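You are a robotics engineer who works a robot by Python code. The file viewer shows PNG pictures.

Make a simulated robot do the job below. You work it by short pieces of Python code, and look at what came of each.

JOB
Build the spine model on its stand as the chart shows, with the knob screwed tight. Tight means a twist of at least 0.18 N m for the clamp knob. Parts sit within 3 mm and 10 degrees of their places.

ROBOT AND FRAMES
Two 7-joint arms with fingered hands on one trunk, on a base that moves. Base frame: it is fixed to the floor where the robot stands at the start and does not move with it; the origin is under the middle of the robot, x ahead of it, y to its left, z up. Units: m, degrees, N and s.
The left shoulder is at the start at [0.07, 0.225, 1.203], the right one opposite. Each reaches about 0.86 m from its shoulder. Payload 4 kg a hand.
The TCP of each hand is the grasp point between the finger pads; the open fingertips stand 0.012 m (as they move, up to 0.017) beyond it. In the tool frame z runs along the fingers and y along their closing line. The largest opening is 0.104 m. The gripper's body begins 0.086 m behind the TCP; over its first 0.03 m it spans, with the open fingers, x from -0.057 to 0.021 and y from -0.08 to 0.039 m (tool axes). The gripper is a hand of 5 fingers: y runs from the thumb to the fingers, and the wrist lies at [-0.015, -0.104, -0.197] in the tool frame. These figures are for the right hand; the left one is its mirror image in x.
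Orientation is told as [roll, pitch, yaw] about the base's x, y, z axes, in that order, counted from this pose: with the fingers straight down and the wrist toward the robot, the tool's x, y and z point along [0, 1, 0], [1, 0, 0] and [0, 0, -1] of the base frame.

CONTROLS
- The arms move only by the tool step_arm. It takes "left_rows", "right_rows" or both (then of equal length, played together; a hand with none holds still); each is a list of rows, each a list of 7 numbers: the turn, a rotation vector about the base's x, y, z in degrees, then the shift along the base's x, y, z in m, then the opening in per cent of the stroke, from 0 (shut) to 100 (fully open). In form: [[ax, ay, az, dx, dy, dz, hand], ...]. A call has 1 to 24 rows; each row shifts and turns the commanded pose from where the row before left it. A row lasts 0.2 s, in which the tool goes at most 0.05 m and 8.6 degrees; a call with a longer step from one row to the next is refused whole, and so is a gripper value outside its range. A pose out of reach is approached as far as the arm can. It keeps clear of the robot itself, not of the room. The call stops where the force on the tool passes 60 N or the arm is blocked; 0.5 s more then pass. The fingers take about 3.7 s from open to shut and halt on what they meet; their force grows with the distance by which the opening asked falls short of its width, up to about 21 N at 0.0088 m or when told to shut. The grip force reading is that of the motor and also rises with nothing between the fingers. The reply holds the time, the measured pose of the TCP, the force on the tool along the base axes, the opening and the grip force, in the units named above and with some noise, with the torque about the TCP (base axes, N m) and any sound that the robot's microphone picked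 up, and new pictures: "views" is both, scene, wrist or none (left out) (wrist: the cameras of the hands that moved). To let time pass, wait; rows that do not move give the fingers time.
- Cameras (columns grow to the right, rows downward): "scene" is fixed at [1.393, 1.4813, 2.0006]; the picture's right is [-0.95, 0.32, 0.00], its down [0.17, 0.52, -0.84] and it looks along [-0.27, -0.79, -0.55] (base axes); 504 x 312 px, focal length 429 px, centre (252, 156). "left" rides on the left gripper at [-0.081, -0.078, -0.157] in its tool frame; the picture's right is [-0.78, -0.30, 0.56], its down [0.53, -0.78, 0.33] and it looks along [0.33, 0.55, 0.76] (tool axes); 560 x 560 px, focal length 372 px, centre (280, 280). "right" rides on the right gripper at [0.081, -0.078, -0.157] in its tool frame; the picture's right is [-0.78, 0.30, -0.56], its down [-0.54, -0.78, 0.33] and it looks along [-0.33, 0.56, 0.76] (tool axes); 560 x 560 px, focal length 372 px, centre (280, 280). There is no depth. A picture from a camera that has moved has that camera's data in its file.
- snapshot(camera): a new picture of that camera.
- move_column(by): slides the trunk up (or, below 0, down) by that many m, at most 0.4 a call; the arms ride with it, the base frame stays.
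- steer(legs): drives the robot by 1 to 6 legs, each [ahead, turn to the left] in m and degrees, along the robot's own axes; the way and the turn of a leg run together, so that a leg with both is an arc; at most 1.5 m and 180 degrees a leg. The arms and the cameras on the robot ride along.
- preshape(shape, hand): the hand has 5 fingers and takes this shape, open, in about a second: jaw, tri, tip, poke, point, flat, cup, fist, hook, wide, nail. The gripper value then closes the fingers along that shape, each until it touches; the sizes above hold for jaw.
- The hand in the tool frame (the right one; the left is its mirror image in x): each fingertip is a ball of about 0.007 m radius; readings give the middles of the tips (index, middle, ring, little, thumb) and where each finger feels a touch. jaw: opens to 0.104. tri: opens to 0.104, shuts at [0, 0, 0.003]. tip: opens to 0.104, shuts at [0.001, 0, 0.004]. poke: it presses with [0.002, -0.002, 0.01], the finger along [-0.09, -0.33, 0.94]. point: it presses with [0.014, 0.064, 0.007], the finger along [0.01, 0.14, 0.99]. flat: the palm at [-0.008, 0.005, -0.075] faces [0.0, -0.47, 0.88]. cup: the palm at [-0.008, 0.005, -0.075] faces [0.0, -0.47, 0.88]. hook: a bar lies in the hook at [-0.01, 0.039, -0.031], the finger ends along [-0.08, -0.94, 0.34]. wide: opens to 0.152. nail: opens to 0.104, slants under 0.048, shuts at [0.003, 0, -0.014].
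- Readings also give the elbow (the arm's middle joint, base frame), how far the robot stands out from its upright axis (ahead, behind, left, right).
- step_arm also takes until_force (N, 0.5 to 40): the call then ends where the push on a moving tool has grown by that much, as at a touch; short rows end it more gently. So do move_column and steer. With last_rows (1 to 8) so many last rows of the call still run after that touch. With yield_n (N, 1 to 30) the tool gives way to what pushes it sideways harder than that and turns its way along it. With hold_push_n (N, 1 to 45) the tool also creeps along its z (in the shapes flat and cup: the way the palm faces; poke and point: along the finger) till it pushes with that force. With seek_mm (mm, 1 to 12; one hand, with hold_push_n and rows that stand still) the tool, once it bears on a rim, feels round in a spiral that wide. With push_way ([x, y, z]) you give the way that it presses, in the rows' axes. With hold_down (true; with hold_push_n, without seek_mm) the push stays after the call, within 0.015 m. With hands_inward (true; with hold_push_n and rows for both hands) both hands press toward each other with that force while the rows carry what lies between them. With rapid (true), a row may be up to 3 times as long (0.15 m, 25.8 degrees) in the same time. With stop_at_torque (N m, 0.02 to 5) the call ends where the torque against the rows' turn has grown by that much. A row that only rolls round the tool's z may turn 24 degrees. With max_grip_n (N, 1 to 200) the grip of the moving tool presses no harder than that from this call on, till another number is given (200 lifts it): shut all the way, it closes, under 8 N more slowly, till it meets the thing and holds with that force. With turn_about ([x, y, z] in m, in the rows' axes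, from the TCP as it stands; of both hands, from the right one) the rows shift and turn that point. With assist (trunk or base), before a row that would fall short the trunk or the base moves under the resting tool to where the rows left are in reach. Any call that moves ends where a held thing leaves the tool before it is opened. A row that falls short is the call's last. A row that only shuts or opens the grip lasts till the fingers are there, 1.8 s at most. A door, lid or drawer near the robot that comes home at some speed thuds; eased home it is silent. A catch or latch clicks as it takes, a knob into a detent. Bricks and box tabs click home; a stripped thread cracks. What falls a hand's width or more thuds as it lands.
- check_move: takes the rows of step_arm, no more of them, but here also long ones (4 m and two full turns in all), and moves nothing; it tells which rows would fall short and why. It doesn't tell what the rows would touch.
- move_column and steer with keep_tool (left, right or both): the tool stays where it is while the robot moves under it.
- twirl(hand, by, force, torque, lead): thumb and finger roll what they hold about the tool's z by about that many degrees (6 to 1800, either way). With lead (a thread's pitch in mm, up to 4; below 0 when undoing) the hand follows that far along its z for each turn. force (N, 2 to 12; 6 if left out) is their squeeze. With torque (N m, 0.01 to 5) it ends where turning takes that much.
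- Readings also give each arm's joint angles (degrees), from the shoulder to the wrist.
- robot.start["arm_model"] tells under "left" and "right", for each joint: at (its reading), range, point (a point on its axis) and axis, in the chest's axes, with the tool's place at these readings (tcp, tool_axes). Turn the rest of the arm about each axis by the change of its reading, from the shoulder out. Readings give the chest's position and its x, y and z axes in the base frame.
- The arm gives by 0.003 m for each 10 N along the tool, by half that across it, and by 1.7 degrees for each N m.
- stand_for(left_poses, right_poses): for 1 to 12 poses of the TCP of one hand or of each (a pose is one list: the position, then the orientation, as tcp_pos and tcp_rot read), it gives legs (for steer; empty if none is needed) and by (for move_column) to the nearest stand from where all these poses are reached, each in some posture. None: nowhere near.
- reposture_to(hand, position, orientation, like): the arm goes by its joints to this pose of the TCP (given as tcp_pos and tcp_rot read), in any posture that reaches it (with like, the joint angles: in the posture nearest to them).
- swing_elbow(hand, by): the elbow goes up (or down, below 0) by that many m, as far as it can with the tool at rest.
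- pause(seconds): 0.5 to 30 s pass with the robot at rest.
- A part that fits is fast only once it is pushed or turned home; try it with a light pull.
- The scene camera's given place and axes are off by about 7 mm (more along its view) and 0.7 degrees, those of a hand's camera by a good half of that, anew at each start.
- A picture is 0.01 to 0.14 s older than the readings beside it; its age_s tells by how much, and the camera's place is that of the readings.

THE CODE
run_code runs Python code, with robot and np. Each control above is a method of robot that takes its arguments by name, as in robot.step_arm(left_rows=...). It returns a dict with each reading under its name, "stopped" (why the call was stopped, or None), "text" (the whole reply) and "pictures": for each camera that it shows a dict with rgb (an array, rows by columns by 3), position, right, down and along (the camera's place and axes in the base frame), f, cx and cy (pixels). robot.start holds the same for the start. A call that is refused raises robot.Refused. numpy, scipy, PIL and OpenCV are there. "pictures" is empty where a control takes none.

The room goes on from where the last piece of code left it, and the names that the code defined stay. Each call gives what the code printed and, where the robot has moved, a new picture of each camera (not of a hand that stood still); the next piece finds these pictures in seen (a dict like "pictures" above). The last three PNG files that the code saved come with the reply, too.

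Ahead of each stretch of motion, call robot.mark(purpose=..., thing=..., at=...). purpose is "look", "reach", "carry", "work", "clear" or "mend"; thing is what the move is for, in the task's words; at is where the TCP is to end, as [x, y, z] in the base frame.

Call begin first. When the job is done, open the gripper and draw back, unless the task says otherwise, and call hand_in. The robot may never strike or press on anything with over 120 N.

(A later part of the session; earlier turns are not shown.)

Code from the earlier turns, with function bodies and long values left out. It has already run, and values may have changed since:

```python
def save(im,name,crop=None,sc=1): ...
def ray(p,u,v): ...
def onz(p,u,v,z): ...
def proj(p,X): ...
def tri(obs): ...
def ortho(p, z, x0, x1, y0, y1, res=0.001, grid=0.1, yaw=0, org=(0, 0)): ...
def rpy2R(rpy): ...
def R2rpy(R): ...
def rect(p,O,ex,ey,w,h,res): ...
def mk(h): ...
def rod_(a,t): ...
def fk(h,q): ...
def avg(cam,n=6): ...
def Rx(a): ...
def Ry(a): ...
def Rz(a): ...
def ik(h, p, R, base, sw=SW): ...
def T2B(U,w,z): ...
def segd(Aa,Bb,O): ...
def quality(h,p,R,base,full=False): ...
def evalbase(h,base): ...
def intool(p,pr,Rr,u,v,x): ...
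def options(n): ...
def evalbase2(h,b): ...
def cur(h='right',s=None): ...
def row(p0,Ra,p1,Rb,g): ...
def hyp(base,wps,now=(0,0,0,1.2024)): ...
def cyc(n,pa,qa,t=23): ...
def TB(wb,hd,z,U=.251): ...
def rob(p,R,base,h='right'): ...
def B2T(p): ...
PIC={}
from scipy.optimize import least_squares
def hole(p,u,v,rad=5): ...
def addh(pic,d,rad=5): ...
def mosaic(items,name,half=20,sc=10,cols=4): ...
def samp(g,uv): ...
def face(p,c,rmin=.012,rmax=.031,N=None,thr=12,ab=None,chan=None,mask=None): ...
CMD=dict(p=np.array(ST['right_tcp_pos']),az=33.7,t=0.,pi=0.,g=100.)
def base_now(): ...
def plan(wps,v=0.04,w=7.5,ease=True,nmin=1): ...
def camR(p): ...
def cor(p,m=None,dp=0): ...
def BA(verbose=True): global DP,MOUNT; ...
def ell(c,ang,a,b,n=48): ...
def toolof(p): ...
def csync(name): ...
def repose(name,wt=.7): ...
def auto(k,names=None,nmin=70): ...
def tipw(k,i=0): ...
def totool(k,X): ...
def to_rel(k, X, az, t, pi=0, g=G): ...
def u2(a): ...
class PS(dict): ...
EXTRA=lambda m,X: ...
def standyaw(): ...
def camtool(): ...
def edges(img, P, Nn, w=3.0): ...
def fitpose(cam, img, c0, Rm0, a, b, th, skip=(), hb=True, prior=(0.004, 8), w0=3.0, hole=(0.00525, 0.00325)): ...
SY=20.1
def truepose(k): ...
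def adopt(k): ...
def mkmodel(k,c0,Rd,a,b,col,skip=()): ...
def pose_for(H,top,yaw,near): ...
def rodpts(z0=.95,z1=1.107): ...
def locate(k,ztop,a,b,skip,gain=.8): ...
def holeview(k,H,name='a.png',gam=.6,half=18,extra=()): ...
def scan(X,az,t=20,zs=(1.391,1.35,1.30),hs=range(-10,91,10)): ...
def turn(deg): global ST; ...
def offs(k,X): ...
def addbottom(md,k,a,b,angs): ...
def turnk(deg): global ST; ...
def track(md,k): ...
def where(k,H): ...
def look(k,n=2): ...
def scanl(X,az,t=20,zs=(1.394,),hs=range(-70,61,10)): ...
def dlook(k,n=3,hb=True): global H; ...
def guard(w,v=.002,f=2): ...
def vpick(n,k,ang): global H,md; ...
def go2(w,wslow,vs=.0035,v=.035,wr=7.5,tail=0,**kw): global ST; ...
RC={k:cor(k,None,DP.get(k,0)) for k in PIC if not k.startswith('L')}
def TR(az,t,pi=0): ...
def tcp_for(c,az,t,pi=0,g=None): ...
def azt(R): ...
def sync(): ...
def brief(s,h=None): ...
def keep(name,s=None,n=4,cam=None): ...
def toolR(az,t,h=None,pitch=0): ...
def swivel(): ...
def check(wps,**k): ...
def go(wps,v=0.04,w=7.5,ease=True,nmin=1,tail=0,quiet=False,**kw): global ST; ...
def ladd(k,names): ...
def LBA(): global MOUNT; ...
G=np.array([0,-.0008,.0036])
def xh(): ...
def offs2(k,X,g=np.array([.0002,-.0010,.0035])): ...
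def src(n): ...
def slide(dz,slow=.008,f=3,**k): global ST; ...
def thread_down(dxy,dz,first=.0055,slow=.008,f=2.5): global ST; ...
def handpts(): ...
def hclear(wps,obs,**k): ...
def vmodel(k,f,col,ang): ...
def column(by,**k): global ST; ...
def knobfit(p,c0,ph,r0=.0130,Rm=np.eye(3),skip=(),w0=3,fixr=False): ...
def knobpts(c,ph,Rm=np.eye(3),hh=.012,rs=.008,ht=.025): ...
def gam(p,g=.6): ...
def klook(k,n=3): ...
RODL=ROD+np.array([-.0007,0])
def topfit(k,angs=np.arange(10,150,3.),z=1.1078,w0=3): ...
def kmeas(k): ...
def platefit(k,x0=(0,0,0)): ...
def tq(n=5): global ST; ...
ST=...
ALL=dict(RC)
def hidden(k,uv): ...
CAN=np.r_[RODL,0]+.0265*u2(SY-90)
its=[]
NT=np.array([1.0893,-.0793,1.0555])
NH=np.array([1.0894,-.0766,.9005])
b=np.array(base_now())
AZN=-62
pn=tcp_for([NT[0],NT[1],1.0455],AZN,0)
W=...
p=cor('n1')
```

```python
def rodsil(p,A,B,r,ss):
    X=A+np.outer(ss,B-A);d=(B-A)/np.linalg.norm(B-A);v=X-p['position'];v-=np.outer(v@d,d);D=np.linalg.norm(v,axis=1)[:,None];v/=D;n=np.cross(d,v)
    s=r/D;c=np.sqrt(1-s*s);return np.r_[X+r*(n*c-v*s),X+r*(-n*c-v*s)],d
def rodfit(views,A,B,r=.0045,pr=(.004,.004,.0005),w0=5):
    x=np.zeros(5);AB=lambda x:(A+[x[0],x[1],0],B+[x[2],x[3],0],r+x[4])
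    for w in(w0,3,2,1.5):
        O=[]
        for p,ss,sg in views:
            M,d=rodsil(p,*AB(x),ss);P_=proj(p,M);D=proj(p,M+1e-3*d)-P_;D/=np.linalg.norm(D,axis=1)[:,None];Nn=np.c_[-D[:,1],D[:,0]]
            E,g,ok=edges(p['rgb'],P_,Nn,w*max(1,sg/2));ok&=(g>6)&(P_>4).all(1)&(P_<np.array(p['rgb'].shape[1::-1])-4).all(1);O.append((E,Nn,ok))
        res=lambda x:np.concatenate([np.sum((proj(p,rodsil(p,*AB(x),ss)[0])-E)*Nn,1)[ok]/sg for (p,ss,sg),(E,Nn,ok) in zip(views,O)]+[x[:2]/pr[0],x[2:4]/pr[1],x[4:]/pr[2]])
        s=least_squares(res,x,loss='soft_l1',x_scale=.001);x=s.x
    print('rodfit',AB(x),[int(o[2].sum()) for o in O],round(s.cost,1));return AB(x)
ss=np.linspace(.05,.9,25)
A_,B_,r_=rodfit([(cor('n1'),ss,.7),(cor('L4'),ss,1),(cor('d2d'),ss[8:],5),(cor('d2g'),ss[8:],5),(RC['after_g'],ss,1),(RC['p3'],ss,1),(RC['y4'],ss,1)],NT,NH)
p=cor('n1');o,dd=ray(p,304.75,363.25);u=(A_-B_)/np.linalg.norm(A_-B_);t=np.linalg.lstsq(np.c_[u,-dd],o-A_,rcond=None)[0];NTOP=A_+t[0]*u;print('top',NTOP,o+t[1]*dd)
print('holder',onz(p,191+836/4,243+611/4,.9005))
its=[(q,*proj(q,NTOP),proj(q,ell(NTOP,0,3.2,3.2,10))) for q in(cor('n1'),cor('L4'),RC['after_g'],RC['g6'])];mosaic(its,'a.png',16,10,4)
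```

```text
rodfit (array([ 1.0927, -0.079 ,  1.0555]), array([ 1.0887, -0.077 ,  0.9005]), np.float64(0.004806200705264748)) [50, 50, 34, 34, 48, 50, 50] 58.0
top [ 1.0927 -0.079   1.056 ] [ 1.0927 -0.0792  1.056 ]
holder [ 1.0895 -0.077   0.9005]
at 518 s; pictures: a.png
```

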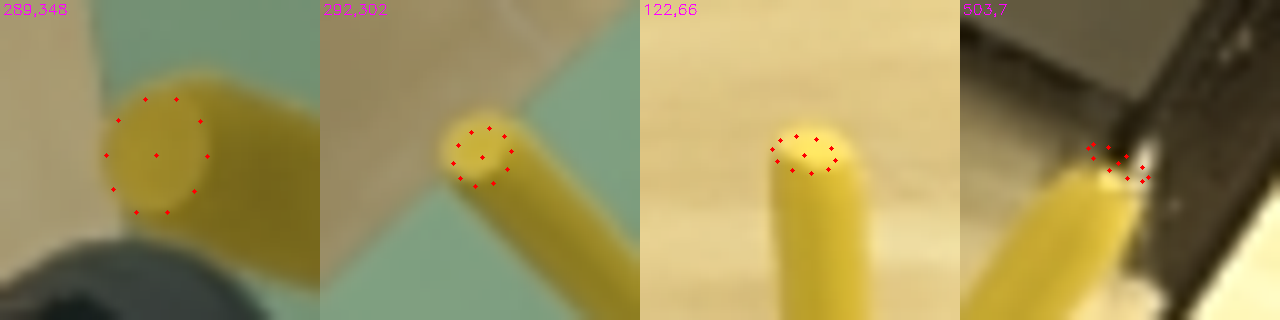

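```python
NZ=1.0563;NTOP=onz(cor('n1'),304.75,363.25,NZ);gp=NTOP-.0115*u;d=offs2('n1',gp,G)
dz=gp[2]+.0036-toolof('n1')[0][2]
go([dict(dp=d*.85+[0,0,-.010]),dict(dp=[0,0,dz+.010],g=20)],v=.005,ease=False)
keep('n2',n=3);print(repose('n2'));p=cor('n2');offs2('n2',gp,G)
mosaic([(p,*proj(p,NTOP),np.r_[proj(p,ell(NTOP,0,3.2,3.2,10)),proj(p,np.linspace(NTOP,B_,20))])],'a.png',50,10,1)
```

```text
offset mm: along y -0.57, toward index side -4.65
stopped: None | time_s 519.8 | tcp_pos [1.0929, -0.0801, 1.0468] | tcp_rot [-0.1, 0.1, -62.2] | force [-0.2, -0.8, -0.3] | torque [0.01, -0.03, 0.0] | grip_width 0.0203 | gripper_force 0.1 | joint angles [70.0, 70.7, -71.5, 50.6, 107.2, -54.6, -38.2] | elbow [0.7858, 0.1683, 1.2725] | chest position [0.2456, 0.0003, 1.3095]
  tips [-0.0006, 0.0184, 0.0038] [0.0004, -0.0182, 0.0038] {"left joints allow a turn about the tool's z of": [20.0, -130.0]}
  err mm [-0.  -2.4 -2.3] swivel 89
(array([-1. , -0.4,  0.4]), array([-0.16, -0.01, -0.1 ]))
offset mm: along y -0.49, toward index side -0.21
at 520 s; pictures: scene, left, a.png
```

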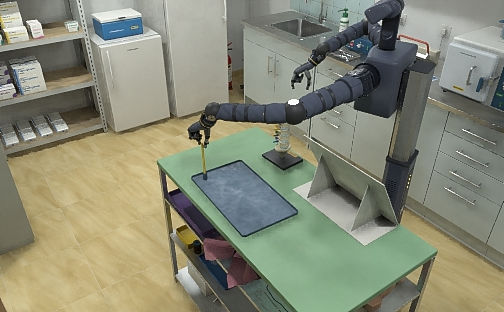

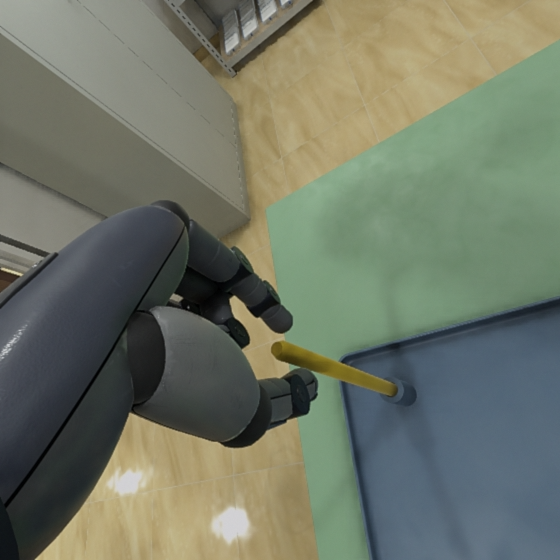

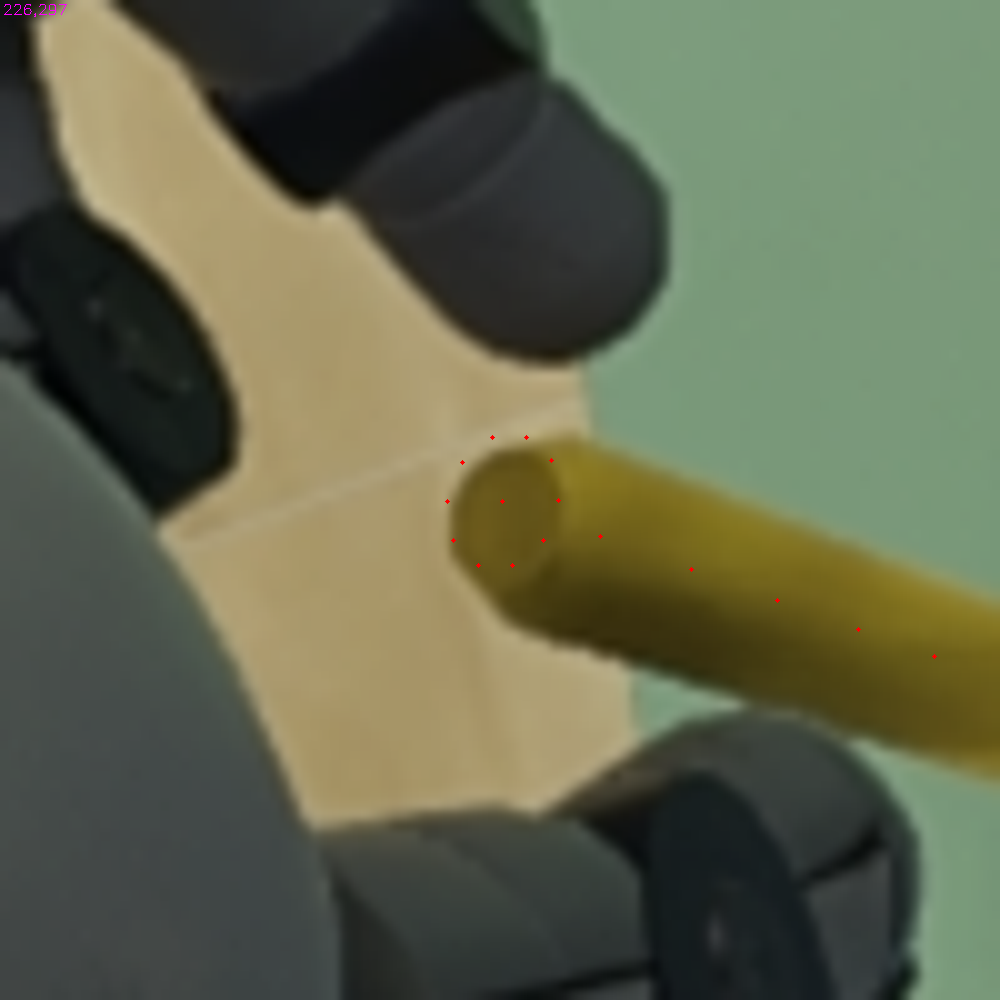

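```python
go([dict(g=0)],tail=2,max_grip_n=6)
keep('n3',n=2);repose('n3')
tc=ST.get('left_touch')
if tc and tc[0] and tc[4]:
    robot.mark(purpose='carry',thing='nerve rod',at=[float(CAN[0]),float(CAN[1]),1.12])
    guard([dict(dp=[-.001,.0005,.012]),dict(dp=[0,0,.043])],v=.005,f=3)
    keep('n4',n=3);repose('n4')
    mosaic([('n3',340,370),('n4',340,370)],'a.png',100,3,2)
```

```text
stopped: None | time_s 521.5 | tcp_pos [1.093, -0.0802, 1.0469] | tcp_rot [0.0, 0.1, -62.2] | force [0.5, 0.4, 0.4] | torque [0.01, 0.01, -0.03] | grip_width 0.0037 | gripper_force 5.8 | joint angles [70.0, 70.7, -71.5, 50.6, 107.1, -54.6, -38.1] | elbow [0.7858, 0.1683, 1.2725] | chest position [0.2457, 0.0003, 1.3095]
  tips [-0.0013, 0.0081, 0.004] [0.0001, -0.0116, 0.0035] {'left_mean force': [0.02, 0.08, -0.02], 'left_touch': [[0.0004, 0.0046, 0.0048], None, None, None, [0.0014, -0.0068, 0.0026]], 'right_mean force': [0.0, -0.05, 0.08], "left joints allow a turn about the tool's z of": [20.0, -130.0]}
  err mm [ 0.1 -2.5 -2.2] swivel 89
stopped: None | time_s 524.3 | tcp_pos [1.0917, -0.0799, 1.1048] | tcp_rot [-0.1, 0.1, -62.2] | force [-0.7, 0.1, -0.3] | torque [-0.01, -0.03, 0.0] | grip_width 0.0026 | gripper_force 6.1 | joint angles [76.3, 72.0, -69.6, 52.9, 101.9, -61.5, -33.8] | elbow [0.7843, 0.1709, 1.2841] | chest position [0.2455, 0.0001, 1.3095]
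  tips [-0.0013, 0.0081, 0.004] [0.0001, -0.0116, 0.0035] {'left_touch': [[0.0009, 0.0036, 0.0039], None, None, None, [0.0006, -0.0064, 0.0037]], "left joints allow a turn about the tool's z of": [20.0, -130.0]}
  err mm [-0.2 -2.7  0.7] swivel 80
at 524 s; pictures: scene, left, a.png
```

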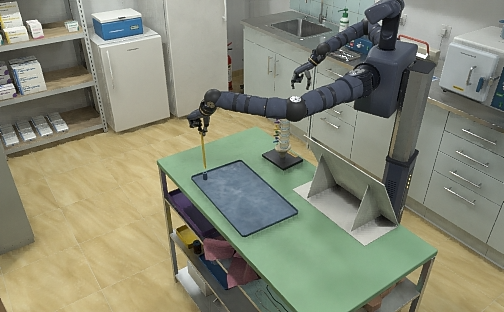

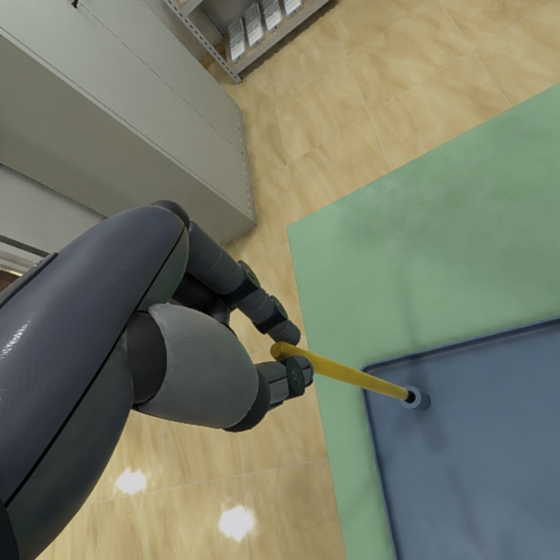

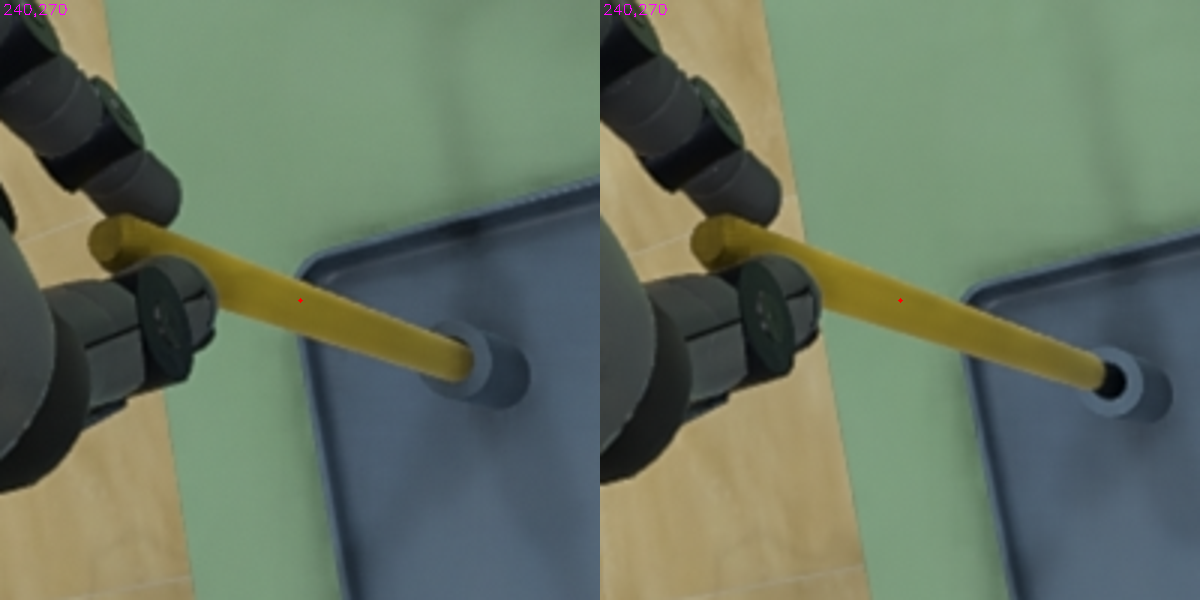

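```python
NL=.186;NR=.0046
def nerve_in_hand(k,x0=None):
    cam=dict(camtool(),rgb=PIC[k]['rgb']);zt=-.0095
    x=np.array([-.0003,-.002,0,0]) if x0 is None else x0.copy()
    def model(x):
        A=np.r_[x[:2],zt];B=np.r_[x[2:4],zt+NL];M,d=rodsil(cam,A,B,NR,np.r_[np.linspace(.28,.97,24)]);M2,_=rodsil(cam,A,B,NR,np.array([.03,.04]))
        v=B-cam['position'];v-=d*(v@d);v/=np.linalg.norm(v);n=np.cross(d,v);a=np.radians(np.linspace(-55,55,14))
        return np.r_[M,M2,B+NR*(np.outer(np.cos(a),v)+np.outer(np.sin(a),n))],np.r_[np.tile(d,(len(M)+4,1)),np.outer(-np.sin(a),v)+np.outer(np.cos(a),n)]
    for w in(5,3,2,1.5):
        M,T=model(x);P_=proj(cam,M);D=proj(cam,M+1e-4*T)-P_;D/=np.linalg.norm(D,axis=1)[:,None];Nn=np.c_[-D[:,1],D[:,0]]
        E,g,ok=edges(cam['rgb'],P_,Nn,w);ok&=g>5
        s=least_squares(lambda x:np.r_[np.sum((proj(cam,model(x)[0])-E)*Nn,1)[ok]/.4,(x[0]+.0003)/.0003],x,loss='soft_l1',x_scale=.001);x=s.x
    A=np.r_[x[:2],zt];B=np.r_[x[2:4],zt+NL];t,R=toolof(k);d=R@(B-A)
    print(k,'in tool mm',(x*1000).round(2),ok.sum(),round(s.cost,1),'top',t+R@A,'bottom',t+R@B,'lean mm',(d[:2]*1000).round(1))
    return dict(x=x,A=A,B=B,top=t+R@A,bot=t+R@B,uv=proj(cam,model(x)[0]),buv=proj(cam,B))
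o,dd=ray(camtool(),403.7,393.3);Bq=o+dd*(NL-.0095-o[2])/dd[2];print(Bq)
N4=nerve_in_hand('n4',np.r_[-.0003,-.002,Bq[:2]])
mosaic([('n4',340,370,N4['uv'])],'a.png',80,7,1)
sc=avg('scene',6);mosaic([(sc,*proj(sc,(N4['top']+N4['bot'])/2),[proj(sc,N4['top']),proj(sc,N4['bot']),proj(sc,NH),proj(sc,NH-[0,0,.036])])],'b.png',36,12,1)
```

```text
[-0.0011 -0.0046  0.1765]
n4 in tool mm [-0.7  -4.44  3.43 -0.8 ] 54 32.1 top [ 1.0888 -0.077   1.1141] bottom [ 1.0939 -0.0783  0.9281] lean mm [ 5.1 -1.4]
at 524 s; pictures: a.png, b.png
```

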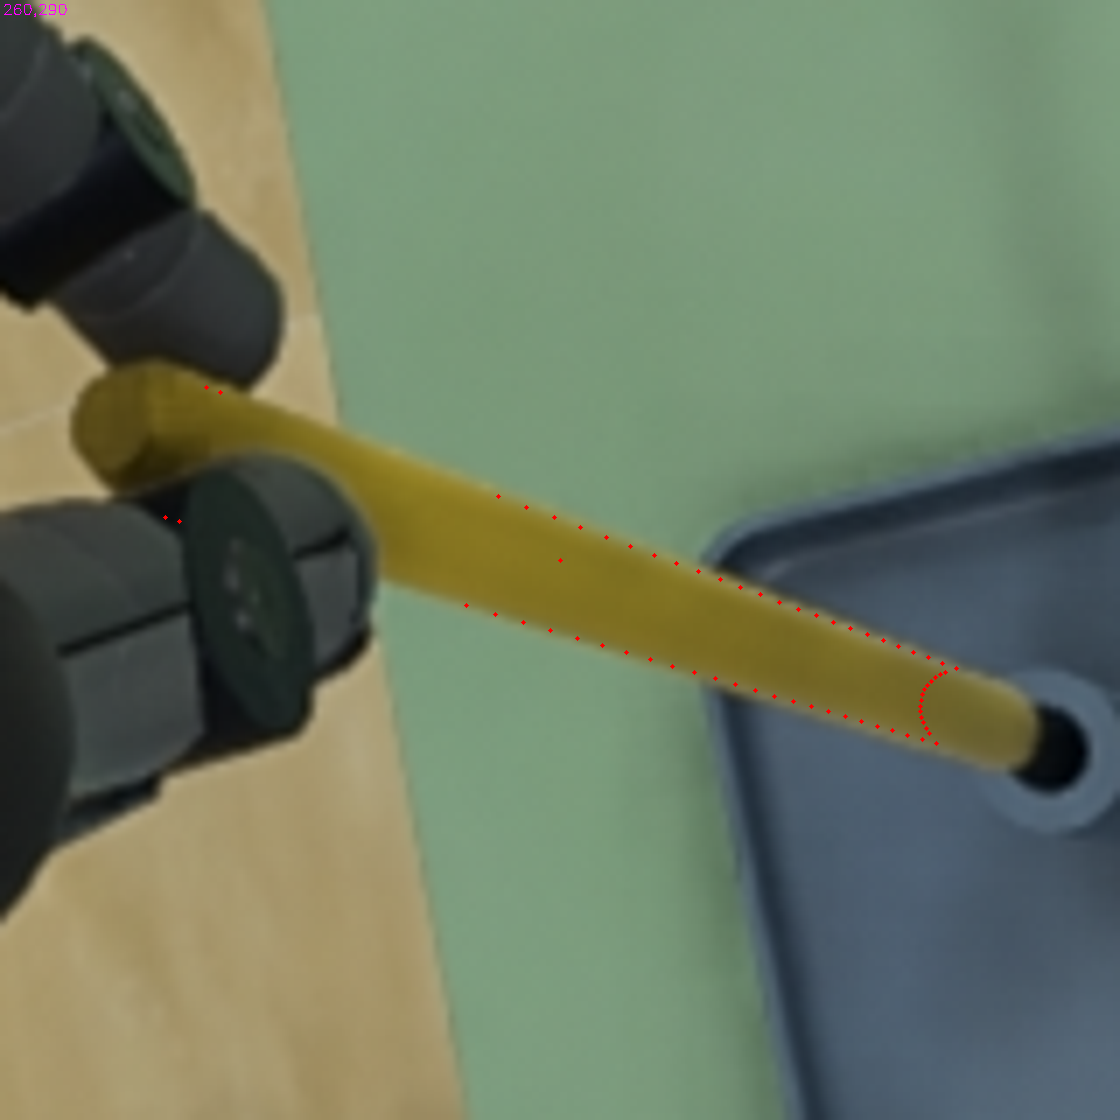

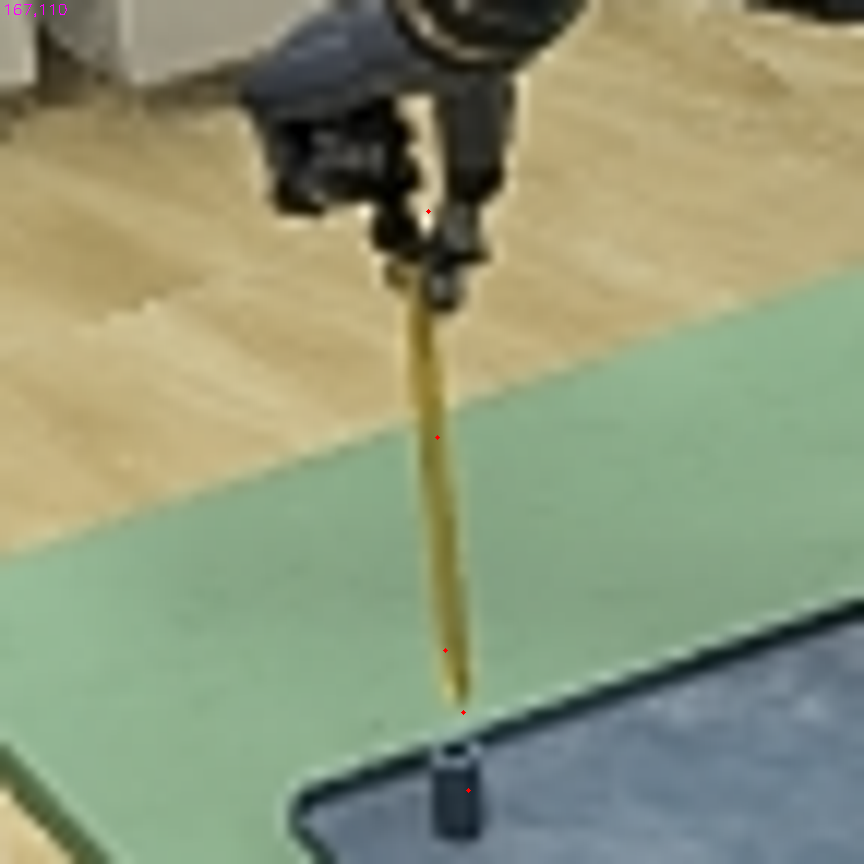

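```python
NL=.1912;NR=.0048
def nerve_in_hand(k,x0,end=True,smax=.94):
    cam=dict(camtool(),rgb=PIC[k]['rgb']);zt=-.0093;x=x0.copy()
    def model(x):
        A=np.r_[x[:2],zt];B=np.r_[x[2:4],zt+NL];M,d=rodsil(cam,A,B,NR,np.linspace(.26,smax,24))
        v=cam['position']-B;v-=d*(v@d);v/=np.linalg.norm(v);n=np.cross(d,v);a=np.radians(np.linspace(-45,45,12 if end else 0));b=np.radians(np.linspace(120,240,12))
        arc=lambda a:np.outer(np.cos(a),v)+np.outer(np.sin(a),n)
        return np.r_[M,B+.003*arc(a),A+.003*arc(b)],np.r_[np.tile(d,(len(M),1)),arc(a+np.pi/2),arc(b+np.pi/2)]
    for w in(5,3,2,1.5):
        M,T=model(x);P_=proj(cam,M);D=proj(cam,M+1e-4*T)-P_;D/=np.linalg.norm(D,axis=1)[:,None];Nn=np.c_[-D[:,1],D[:,0]]
        E,g,ok=edges(cam['rgb'],P_,Nn,w);ok&=g>5
        s=least_squares(lambda x:np.r_[np.sum((proj(cam,model(x)[0])-E)*Nn,1)[ok]/.4,(x-x0)/.005],x,loss='soft_l1',x_scale=.001);x=s.x
    A=np.r_[x[:2],zt];B=np.r_[x[2:4],zt+NL];t,R=toolof(k);d=R@(B-A)
    print(k,'in tool mm',(x*1000).round(2),ok.sum(),round(s.cost,1),'top',t+R@A,'bottom',t+R@B,'lean mm',(d[:2]*1000).round(1))
    return dict(x=x,A=A,B=B,top=t+R@A,bot=t+R@B,uv=proj(cam,model(x)[0]),buv=proj(cam,B))
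N4=nerve_in_hand('n4',np.r_[-.0003,-.002,-.001,-.0045])
mosaic([('n4',340,370,N4['uv'])],'a.png',80,7,1)
def nerve_pose(N,bot,az):
    d=N['B']-N['A'];d/=np.linalg.norm(d)
    s=least_squares(lambda x:(TR(az,*x)@d)[:2]*100,[0,0]);t,pi=s.x;return dict(p=np.array(bot)-TR(az,t,pi)@N['B'],az=az,t=t,pi=pi)
Pn=nerve_pose(N4,CAN+[0,0,1.142],-160);print(Pn)
W=[dict(dp=[-.005,0,.03]),dict(p=[.92,-.13,1.29],az=-105),dict(p=[.76,-.15,1.34],az=-150),dict(Pn,p=Pn['p']+[0,0,.012])]
check(W+[dict(p=Pn['p']-[0,0,.205])])
```

```text
n4 in tool mm [ 1.49 -1.95 -0.3  -4.95] 72 15.5 top [ 1.0919 -0.0781  1.1139] bottom [ 1.0887 -0.0764  0.9227] lean mm [-3.2  1.7]
{'p': array([ 0.7011, -0.1383,  1.324 ]), 'az': -160, 't': np.float64(-0.5343066290387293), 'pi': np.float64(-0.8996808108577135)}
22 rows; arm clearance at swivel 60/80/100/120 [0.031 0.101 0.144 0.17 ] now 80 | every row is in reach
at 524 s; pictures: scene, a.png
```

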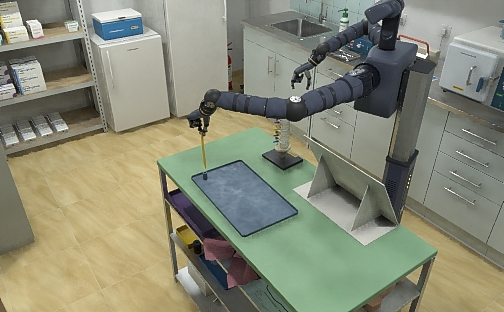

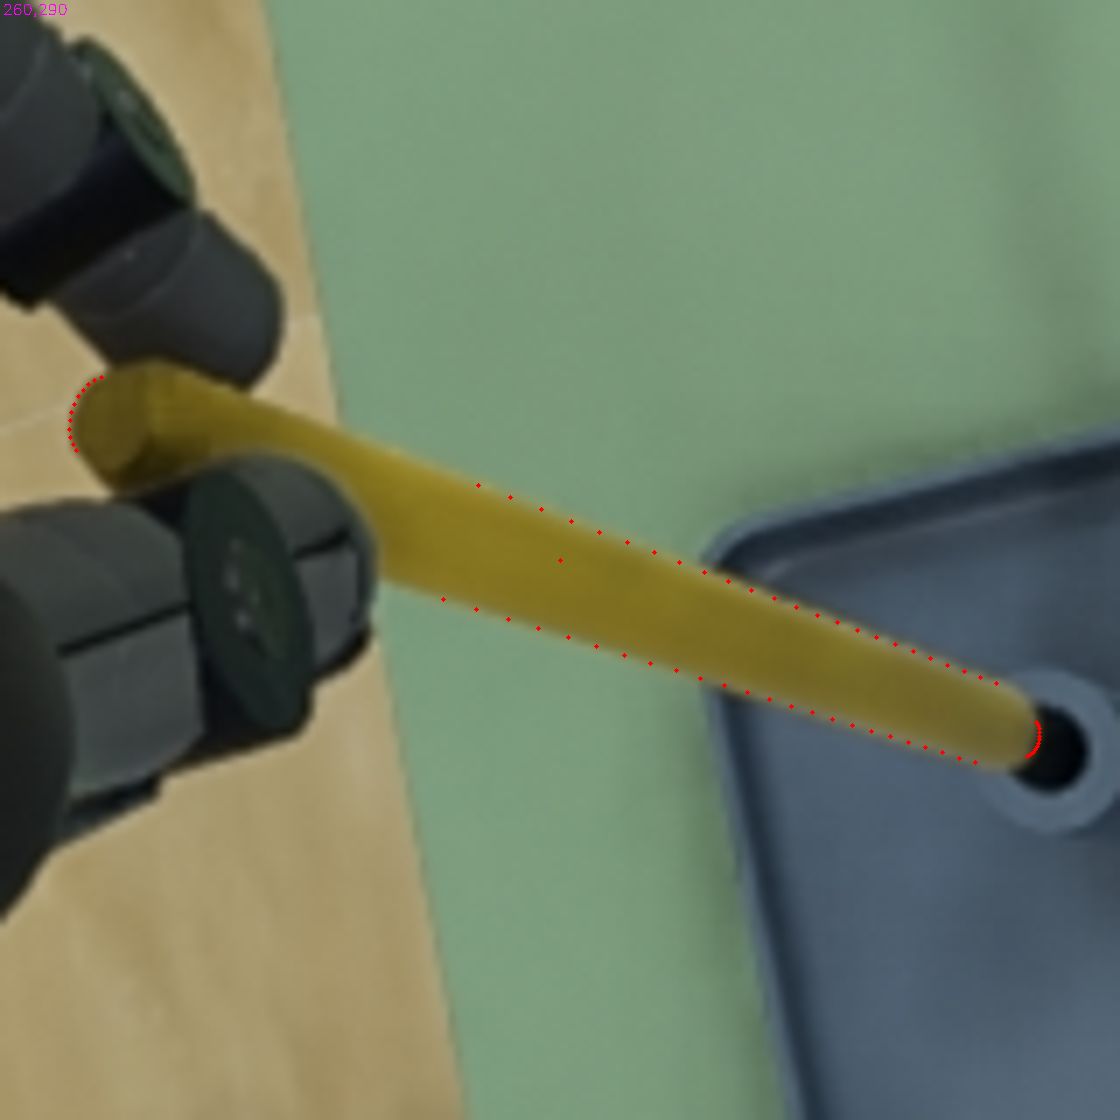

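```python
go2(W,[Pn],v=.025,wr=5.5,vs=.003)
keep('n5',n=3);print(repose('n5'));N5=nerve_in_hand('n5',N4['x']);print('off mm',(N5['bot']-CAN)[:2]*1000)
def canalpts(z=1.0955,c=None):
    c=CAN if c is None else c
    Q=np.array([(-8.5,17),(-8.5,23),(-8.5,29),(-4.2,33.5),(0,38),(4.2,33.5),(8.5,29),(8.5,23),(8.5,17),(0,26.5)])/1000
    return np.array([np.r_[c[:2],z]+a*u2(SY)+(b-.0265)*u2(SY-90) for a,b in Q])
p=cor('n5');mosaic([(p,*N5['buv'],np.r_[N5['uv'],proj(p,canalpts()),proj(p,ell(np.r_[RODL,1.1328],0,13.4,13.4,20))])],'a.png',45,12,1)
```

```text
stopped: None | time_s 530.4 | tcp_pos [0.7, -0.1402, 1.3244] | tcp_rot [0.5, -1.0, -160.0] | force [0.1, -0.6, -0.4] | torque [0.01, 0.0, 0.02] | grip_width 0.0048 | gripper_force 3.0 | joint angles [95.9, 65.0, -58.3, 99.6, 136.5, -106.0, -52.2] | elbow [0.7946, 0.1359, 1.3358] | chest position [0.2473, 0.0, 1.3085]
  tips [-0.0019, 0.0081, 0.004] [-0.0008, -0.0119, 0.0033] {'left_touch': [[0.0003, 0.0044, 0.004], None, None, None, [0.0008, -0.0058, 0.0033]], "left joints allow a turn about the tool's z of": [100.0, -240.0]}
  err mm [-1.1 -1.9  0.4] swivel 65
(array([-0.8, -0.7, -0.5]), array([ 0.25, -0.04, -0.19]))
n5 in tool mm [ 1.38 -1.5  -1.72 -8.89] 72 6.1 top [ 0.7018 -0.1411  1.3335] bottom [ 0.7052 -0.1379  1.1422] lean mm [3.4 3.2]
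off mm [1.6461 1.0067]
at 530 s; pictures: scene, left, a.png
```

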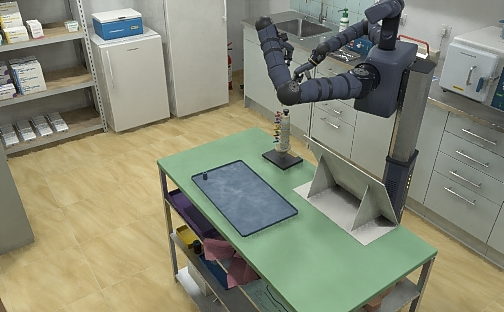

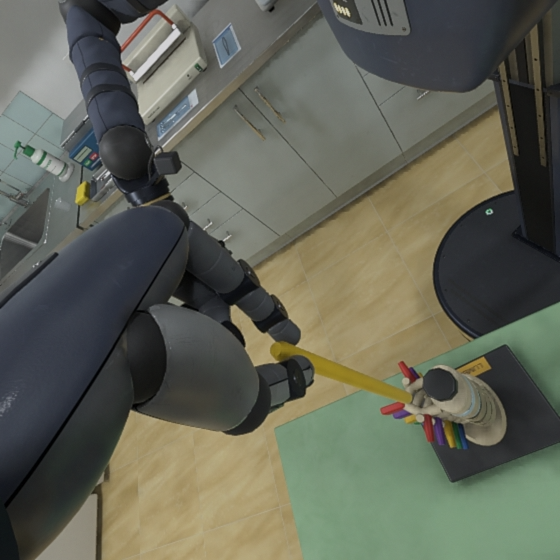

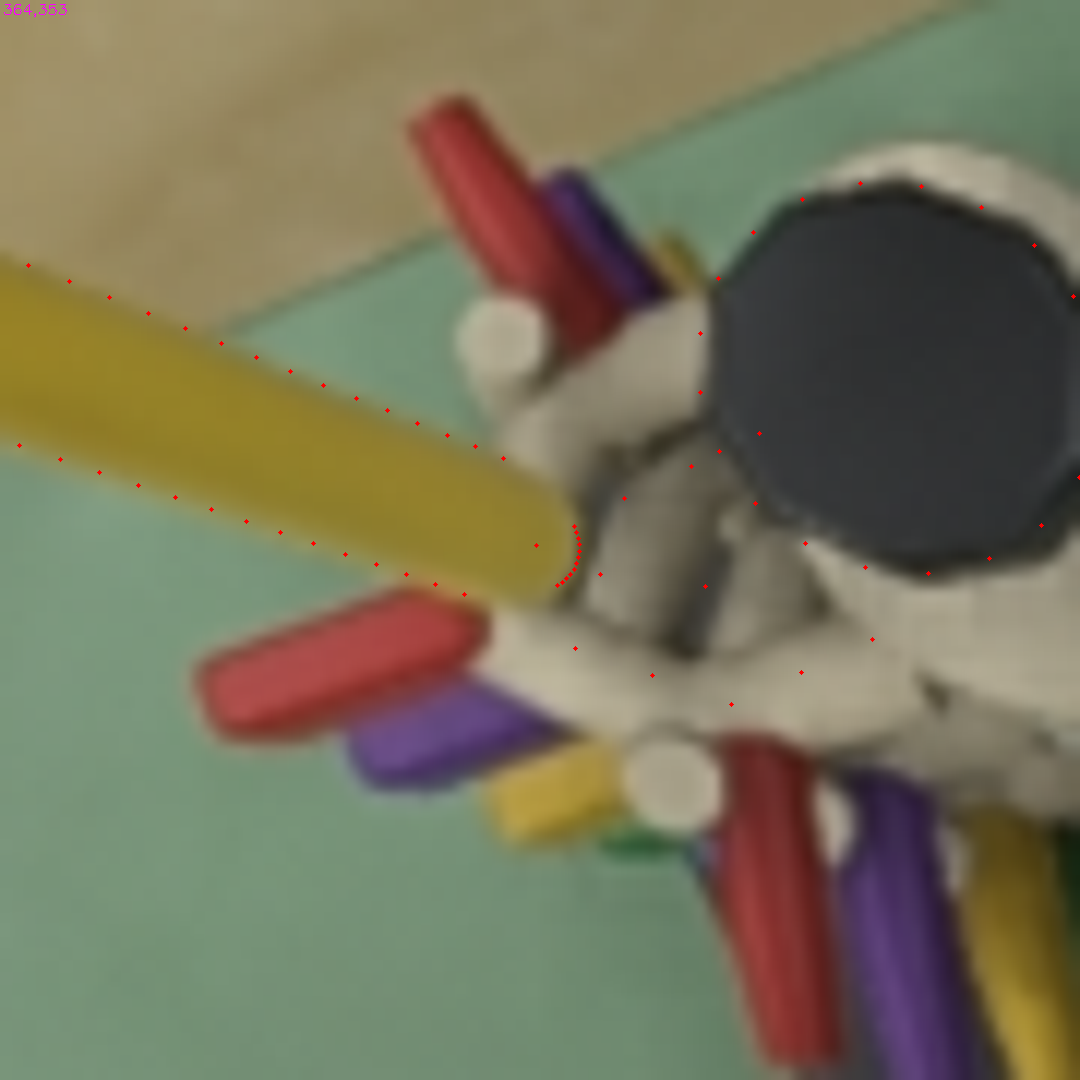

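```python
p=cor('n5');Q=np.array([onz(p,364+a/12,353+b/12,1.1055) for a,b in[(500,338),(671,785)]]);m=Q.mean(0);yw=np.degrees(np.arctan2(*(Q[1]-Q[0])[[1,0]]))
print(Q,m,yw,np.linalg.norm(Q[1]-Q[0]),(m[:2]-RODL)@u2(SY-90)[:2],(m[:2]-RODL)@u2(SY)[:2])
CAN1=np.r_[m[:2],0]-.0068*u2(yw-90);print(CAN1,CAN)
CT=CAN1*.65+CAN*.35
Pn=nerve_pose(N5,CT+[0,0,1.110],-160);print(Pn)
e=toolof('n5')[0]-CMD['p'];Pn['p']=Pn['p']-e*[.7,.7,1]
go([dict(Pn,p=Pn['p']+[0,0,.014]),Pn],v=.004,w=1)
keep('n6',n=3);print(repose('n6'));N6=nerve_in_hand('n6',N5['x']);print('off mm',(N6['bot']-CT)[:2]*1000)
p=cor('n6');mosaic([(p,*N6['buv'],np.r_[N6['uv'],proj(p,canalpts(c=CAN1)),proj(p,Q)])],'a.png',45,12,1)
```

```text
[[ 0.6846 -0.1492  1.1055]
 [ 0.7187 -0.1411  1.1055]] [ 0.7017 -0.1452  1.1055] 13.406128731903516 0.03503455832619603 0.03178365896604059 -0.0038906889275618544
[ 0.7001 -0.1386  0.    ] [ 0.7035 -0.1389  0.    ]
{'p': array([ 0.6991, -0.1382,  1.2921]), 'az': -160, 't': np.float64(-0.9268303756403382), 'pi': np.float64(-2.2115367378389386)}
stopped: None | time_s 532.9 | tcp_pos [0.6988, -0.1387, 1.2914] | tcp_rot [1.2, -2.0, -160.2] | force [0.5, -0.4, -0.2] | torque [0.02, 0.01, 0.0] | grip_width 0.0048 | gripper_force 3.2 | joint angles [90.8, 68.6, -58.3, 103.7, 135.6, -101.7, -56.0] | elbow [0.7896, 0.1519, 1.3225] | chest position [0.2473, 0.0002, 1.3085]
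  tips [-0.0019, 0.0081, 0.004] [-0.0008, -0.0119, 0.0033] {'left_touch': [[0.0005, 0.0041, 0.0046], None, None, None, [0.0017, -0.006, 0.0026]], "left joints allow a turn about the tool's z of": [110.0, -240.0]}
  err mm [-1.2 -2.  -0.4] swivel 68
(array([-2.5,  0.2,  1.1]), array([ 0.02,  0.16, -0.16]))
n6 in tool mm [ 1.43 -1.51 -3.49 -9.39] 72 8.0 top [ 0.7002 -0.1392  1.301 ] bottom [ 0.7007 -0.1379  1.1096] lean mm [0.5 1.3]
off mm [-0.5725  0.782 ]
at 533 s; pictures: scene, left, a.png
```

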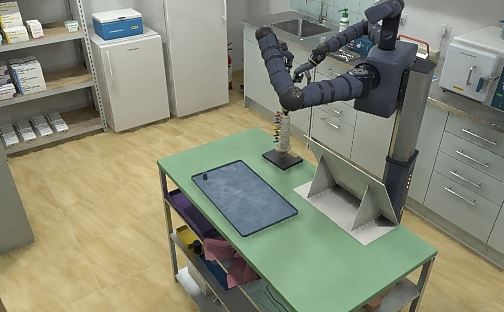

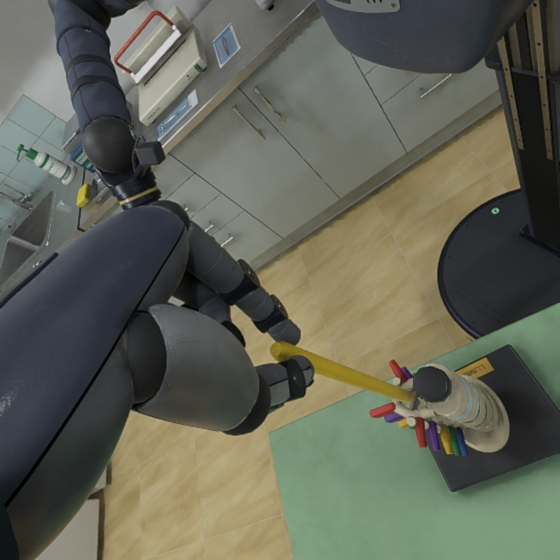

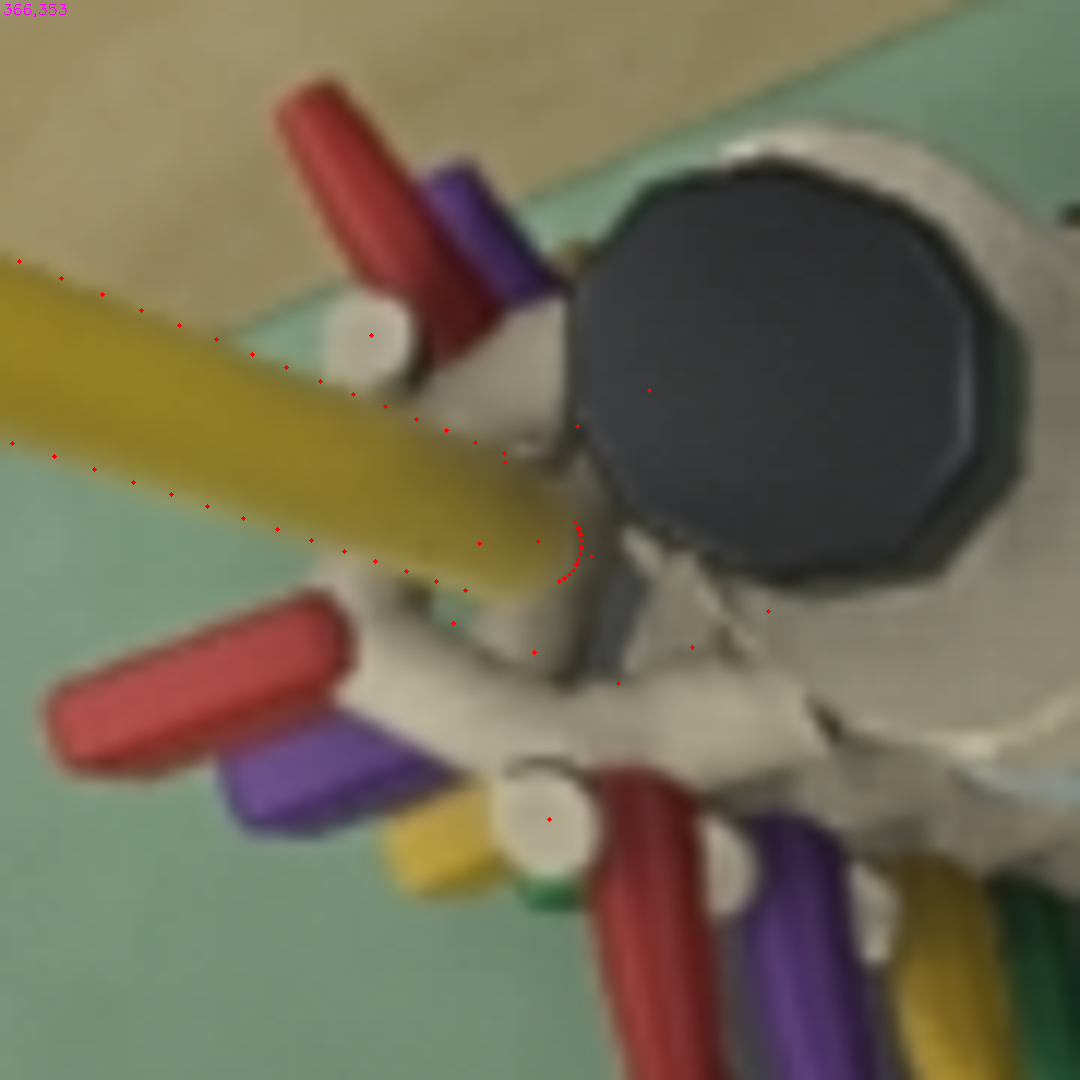

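```python
TOPS={'red':1.1077,'purple':1.0738,'yellow':1.0399,'green':1.006,'blue':.972}
def vp(n,yaw,a,b,dz): return np.r_[RODL,TOPS[n]+dz]+a*u2(yaw)+b*u2(yaw-90)
its=[]
for k,c_ in(('k3',(335,425)),('k15',(320,425)),('n6',(425,420)),('k9',(365,445))):
    p=cor(k);its.append((gam(p,.8),*c_,proj(p,np.array([vp(n,y,a,b,dz) for n in TOPS for y in(20.1,13.4) for a,b,dz in[(.039,.0325,-.0115)]]))))
mosaic(its,'a.png',80,4,2)
tiles=[]
for k in('k9','n6'):
  for n in TOPS:
    tiles.append(ortho(gam(cor(k),.8),TOPS[n]-.010,0.0,.08,-.02,.05,res=.00025,grid=.01,yaw=SY-90,org=RODL)[:320,:280])
save(np.vstack([np.hstack(tiles[:5]),np.hstack(tiles[5:])]),'b.png')
```

```text
at 533 s; pictures: a.png, b.png
```

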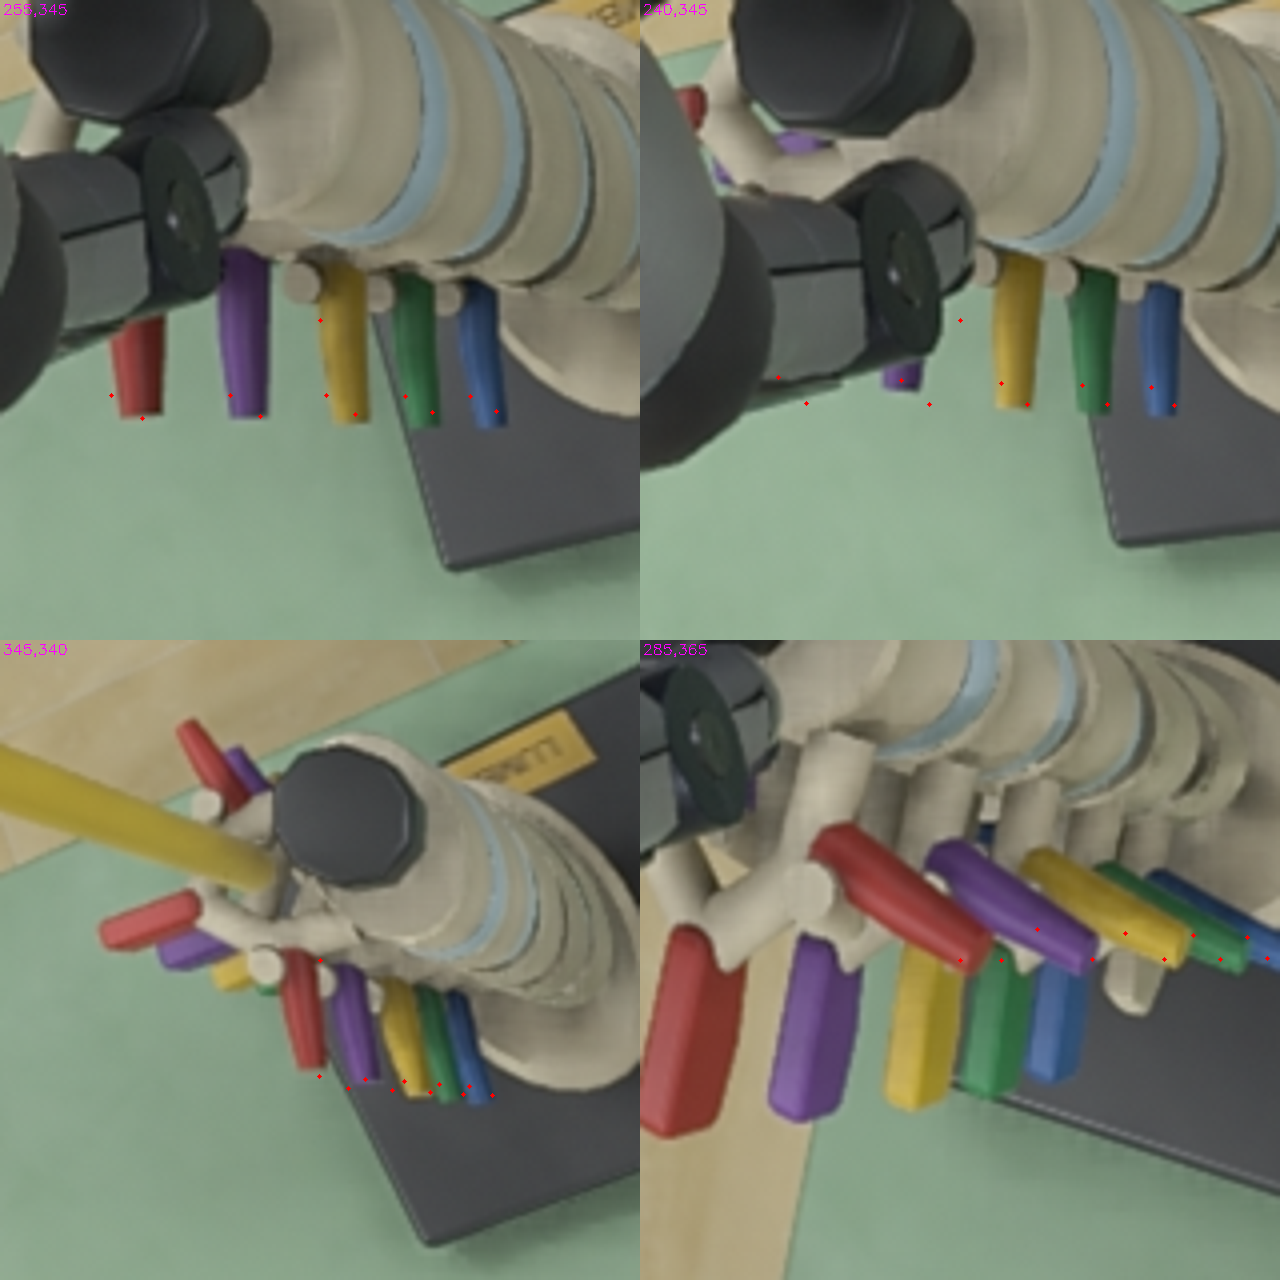

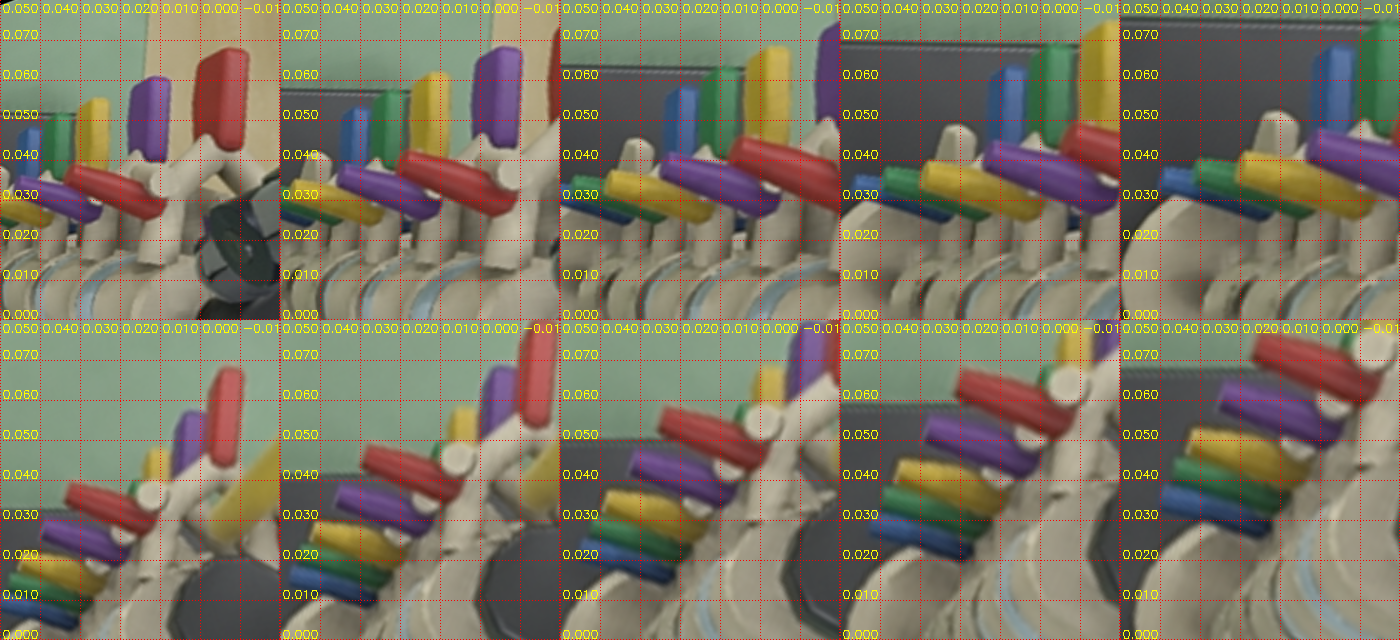

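```python
guard([dict(dp=[.0003,-.0002,-.012]),dict(dp=[0,0,-.088])],v=.0045,f=2)
keep('n7',n=3);print(repose('n7'));N7=nerve_in_hand('n7',N6['x'],end=False,smax=.48);print('top off mm',(N7['top']-CT)[:2]*1000)
p=cor('n7');mosaic([(p,345,385,np.r_[N7['uv'],proj(p,canalpts(c=CAN1))])],'a.png',90,6,1)
```

```text
stopped: None | time_s 537.8 | tcp_pos [0.6983, -0.1385, 1.1935] | tcp_rot [1.1, -2.1, -160.4] | force [0.2, -0.1, -0.4] | torque [0.03, 0.03, 0.0] | grip_width 0.0048 | gripper_force 3.1 | joint angles [79.3, 74.7, -63.4, 110.7, 129.6, -90.6, -66.4] | elbow [0.7837, 0.1856, 1.2991] | chest position [0.2459, 0.0005, 1.3095]
  tips [-0.0019, 0.0081, 0.004] [-0.0008, -0.0119, 0.0033] {'left_touch': [[-0.0005, 0.0032, 0.0029], None, None, None, [0.0013, -0.0061, 0.0035]], "left joints allow a turn about the tool's z of": [120.0, -100.0]}
  err mm [-2.  -1.6  1.7] swivel 78
(array([-1.9, -0.8, -1.7]), array([-0.02, -0.02,  0.05]))
n7 in tool mm [  1.5   -1.53  -5.08 -10.77] 60 5.2 top [ 0.6999 -0.1393  1.2023] bottom [ 0.7011 -0.1359  1.0108] lean mm [1.2 3.4]
top off mm [-1.3384 -0.6663]
at 538 s; pictures: scene, left, a.png
```

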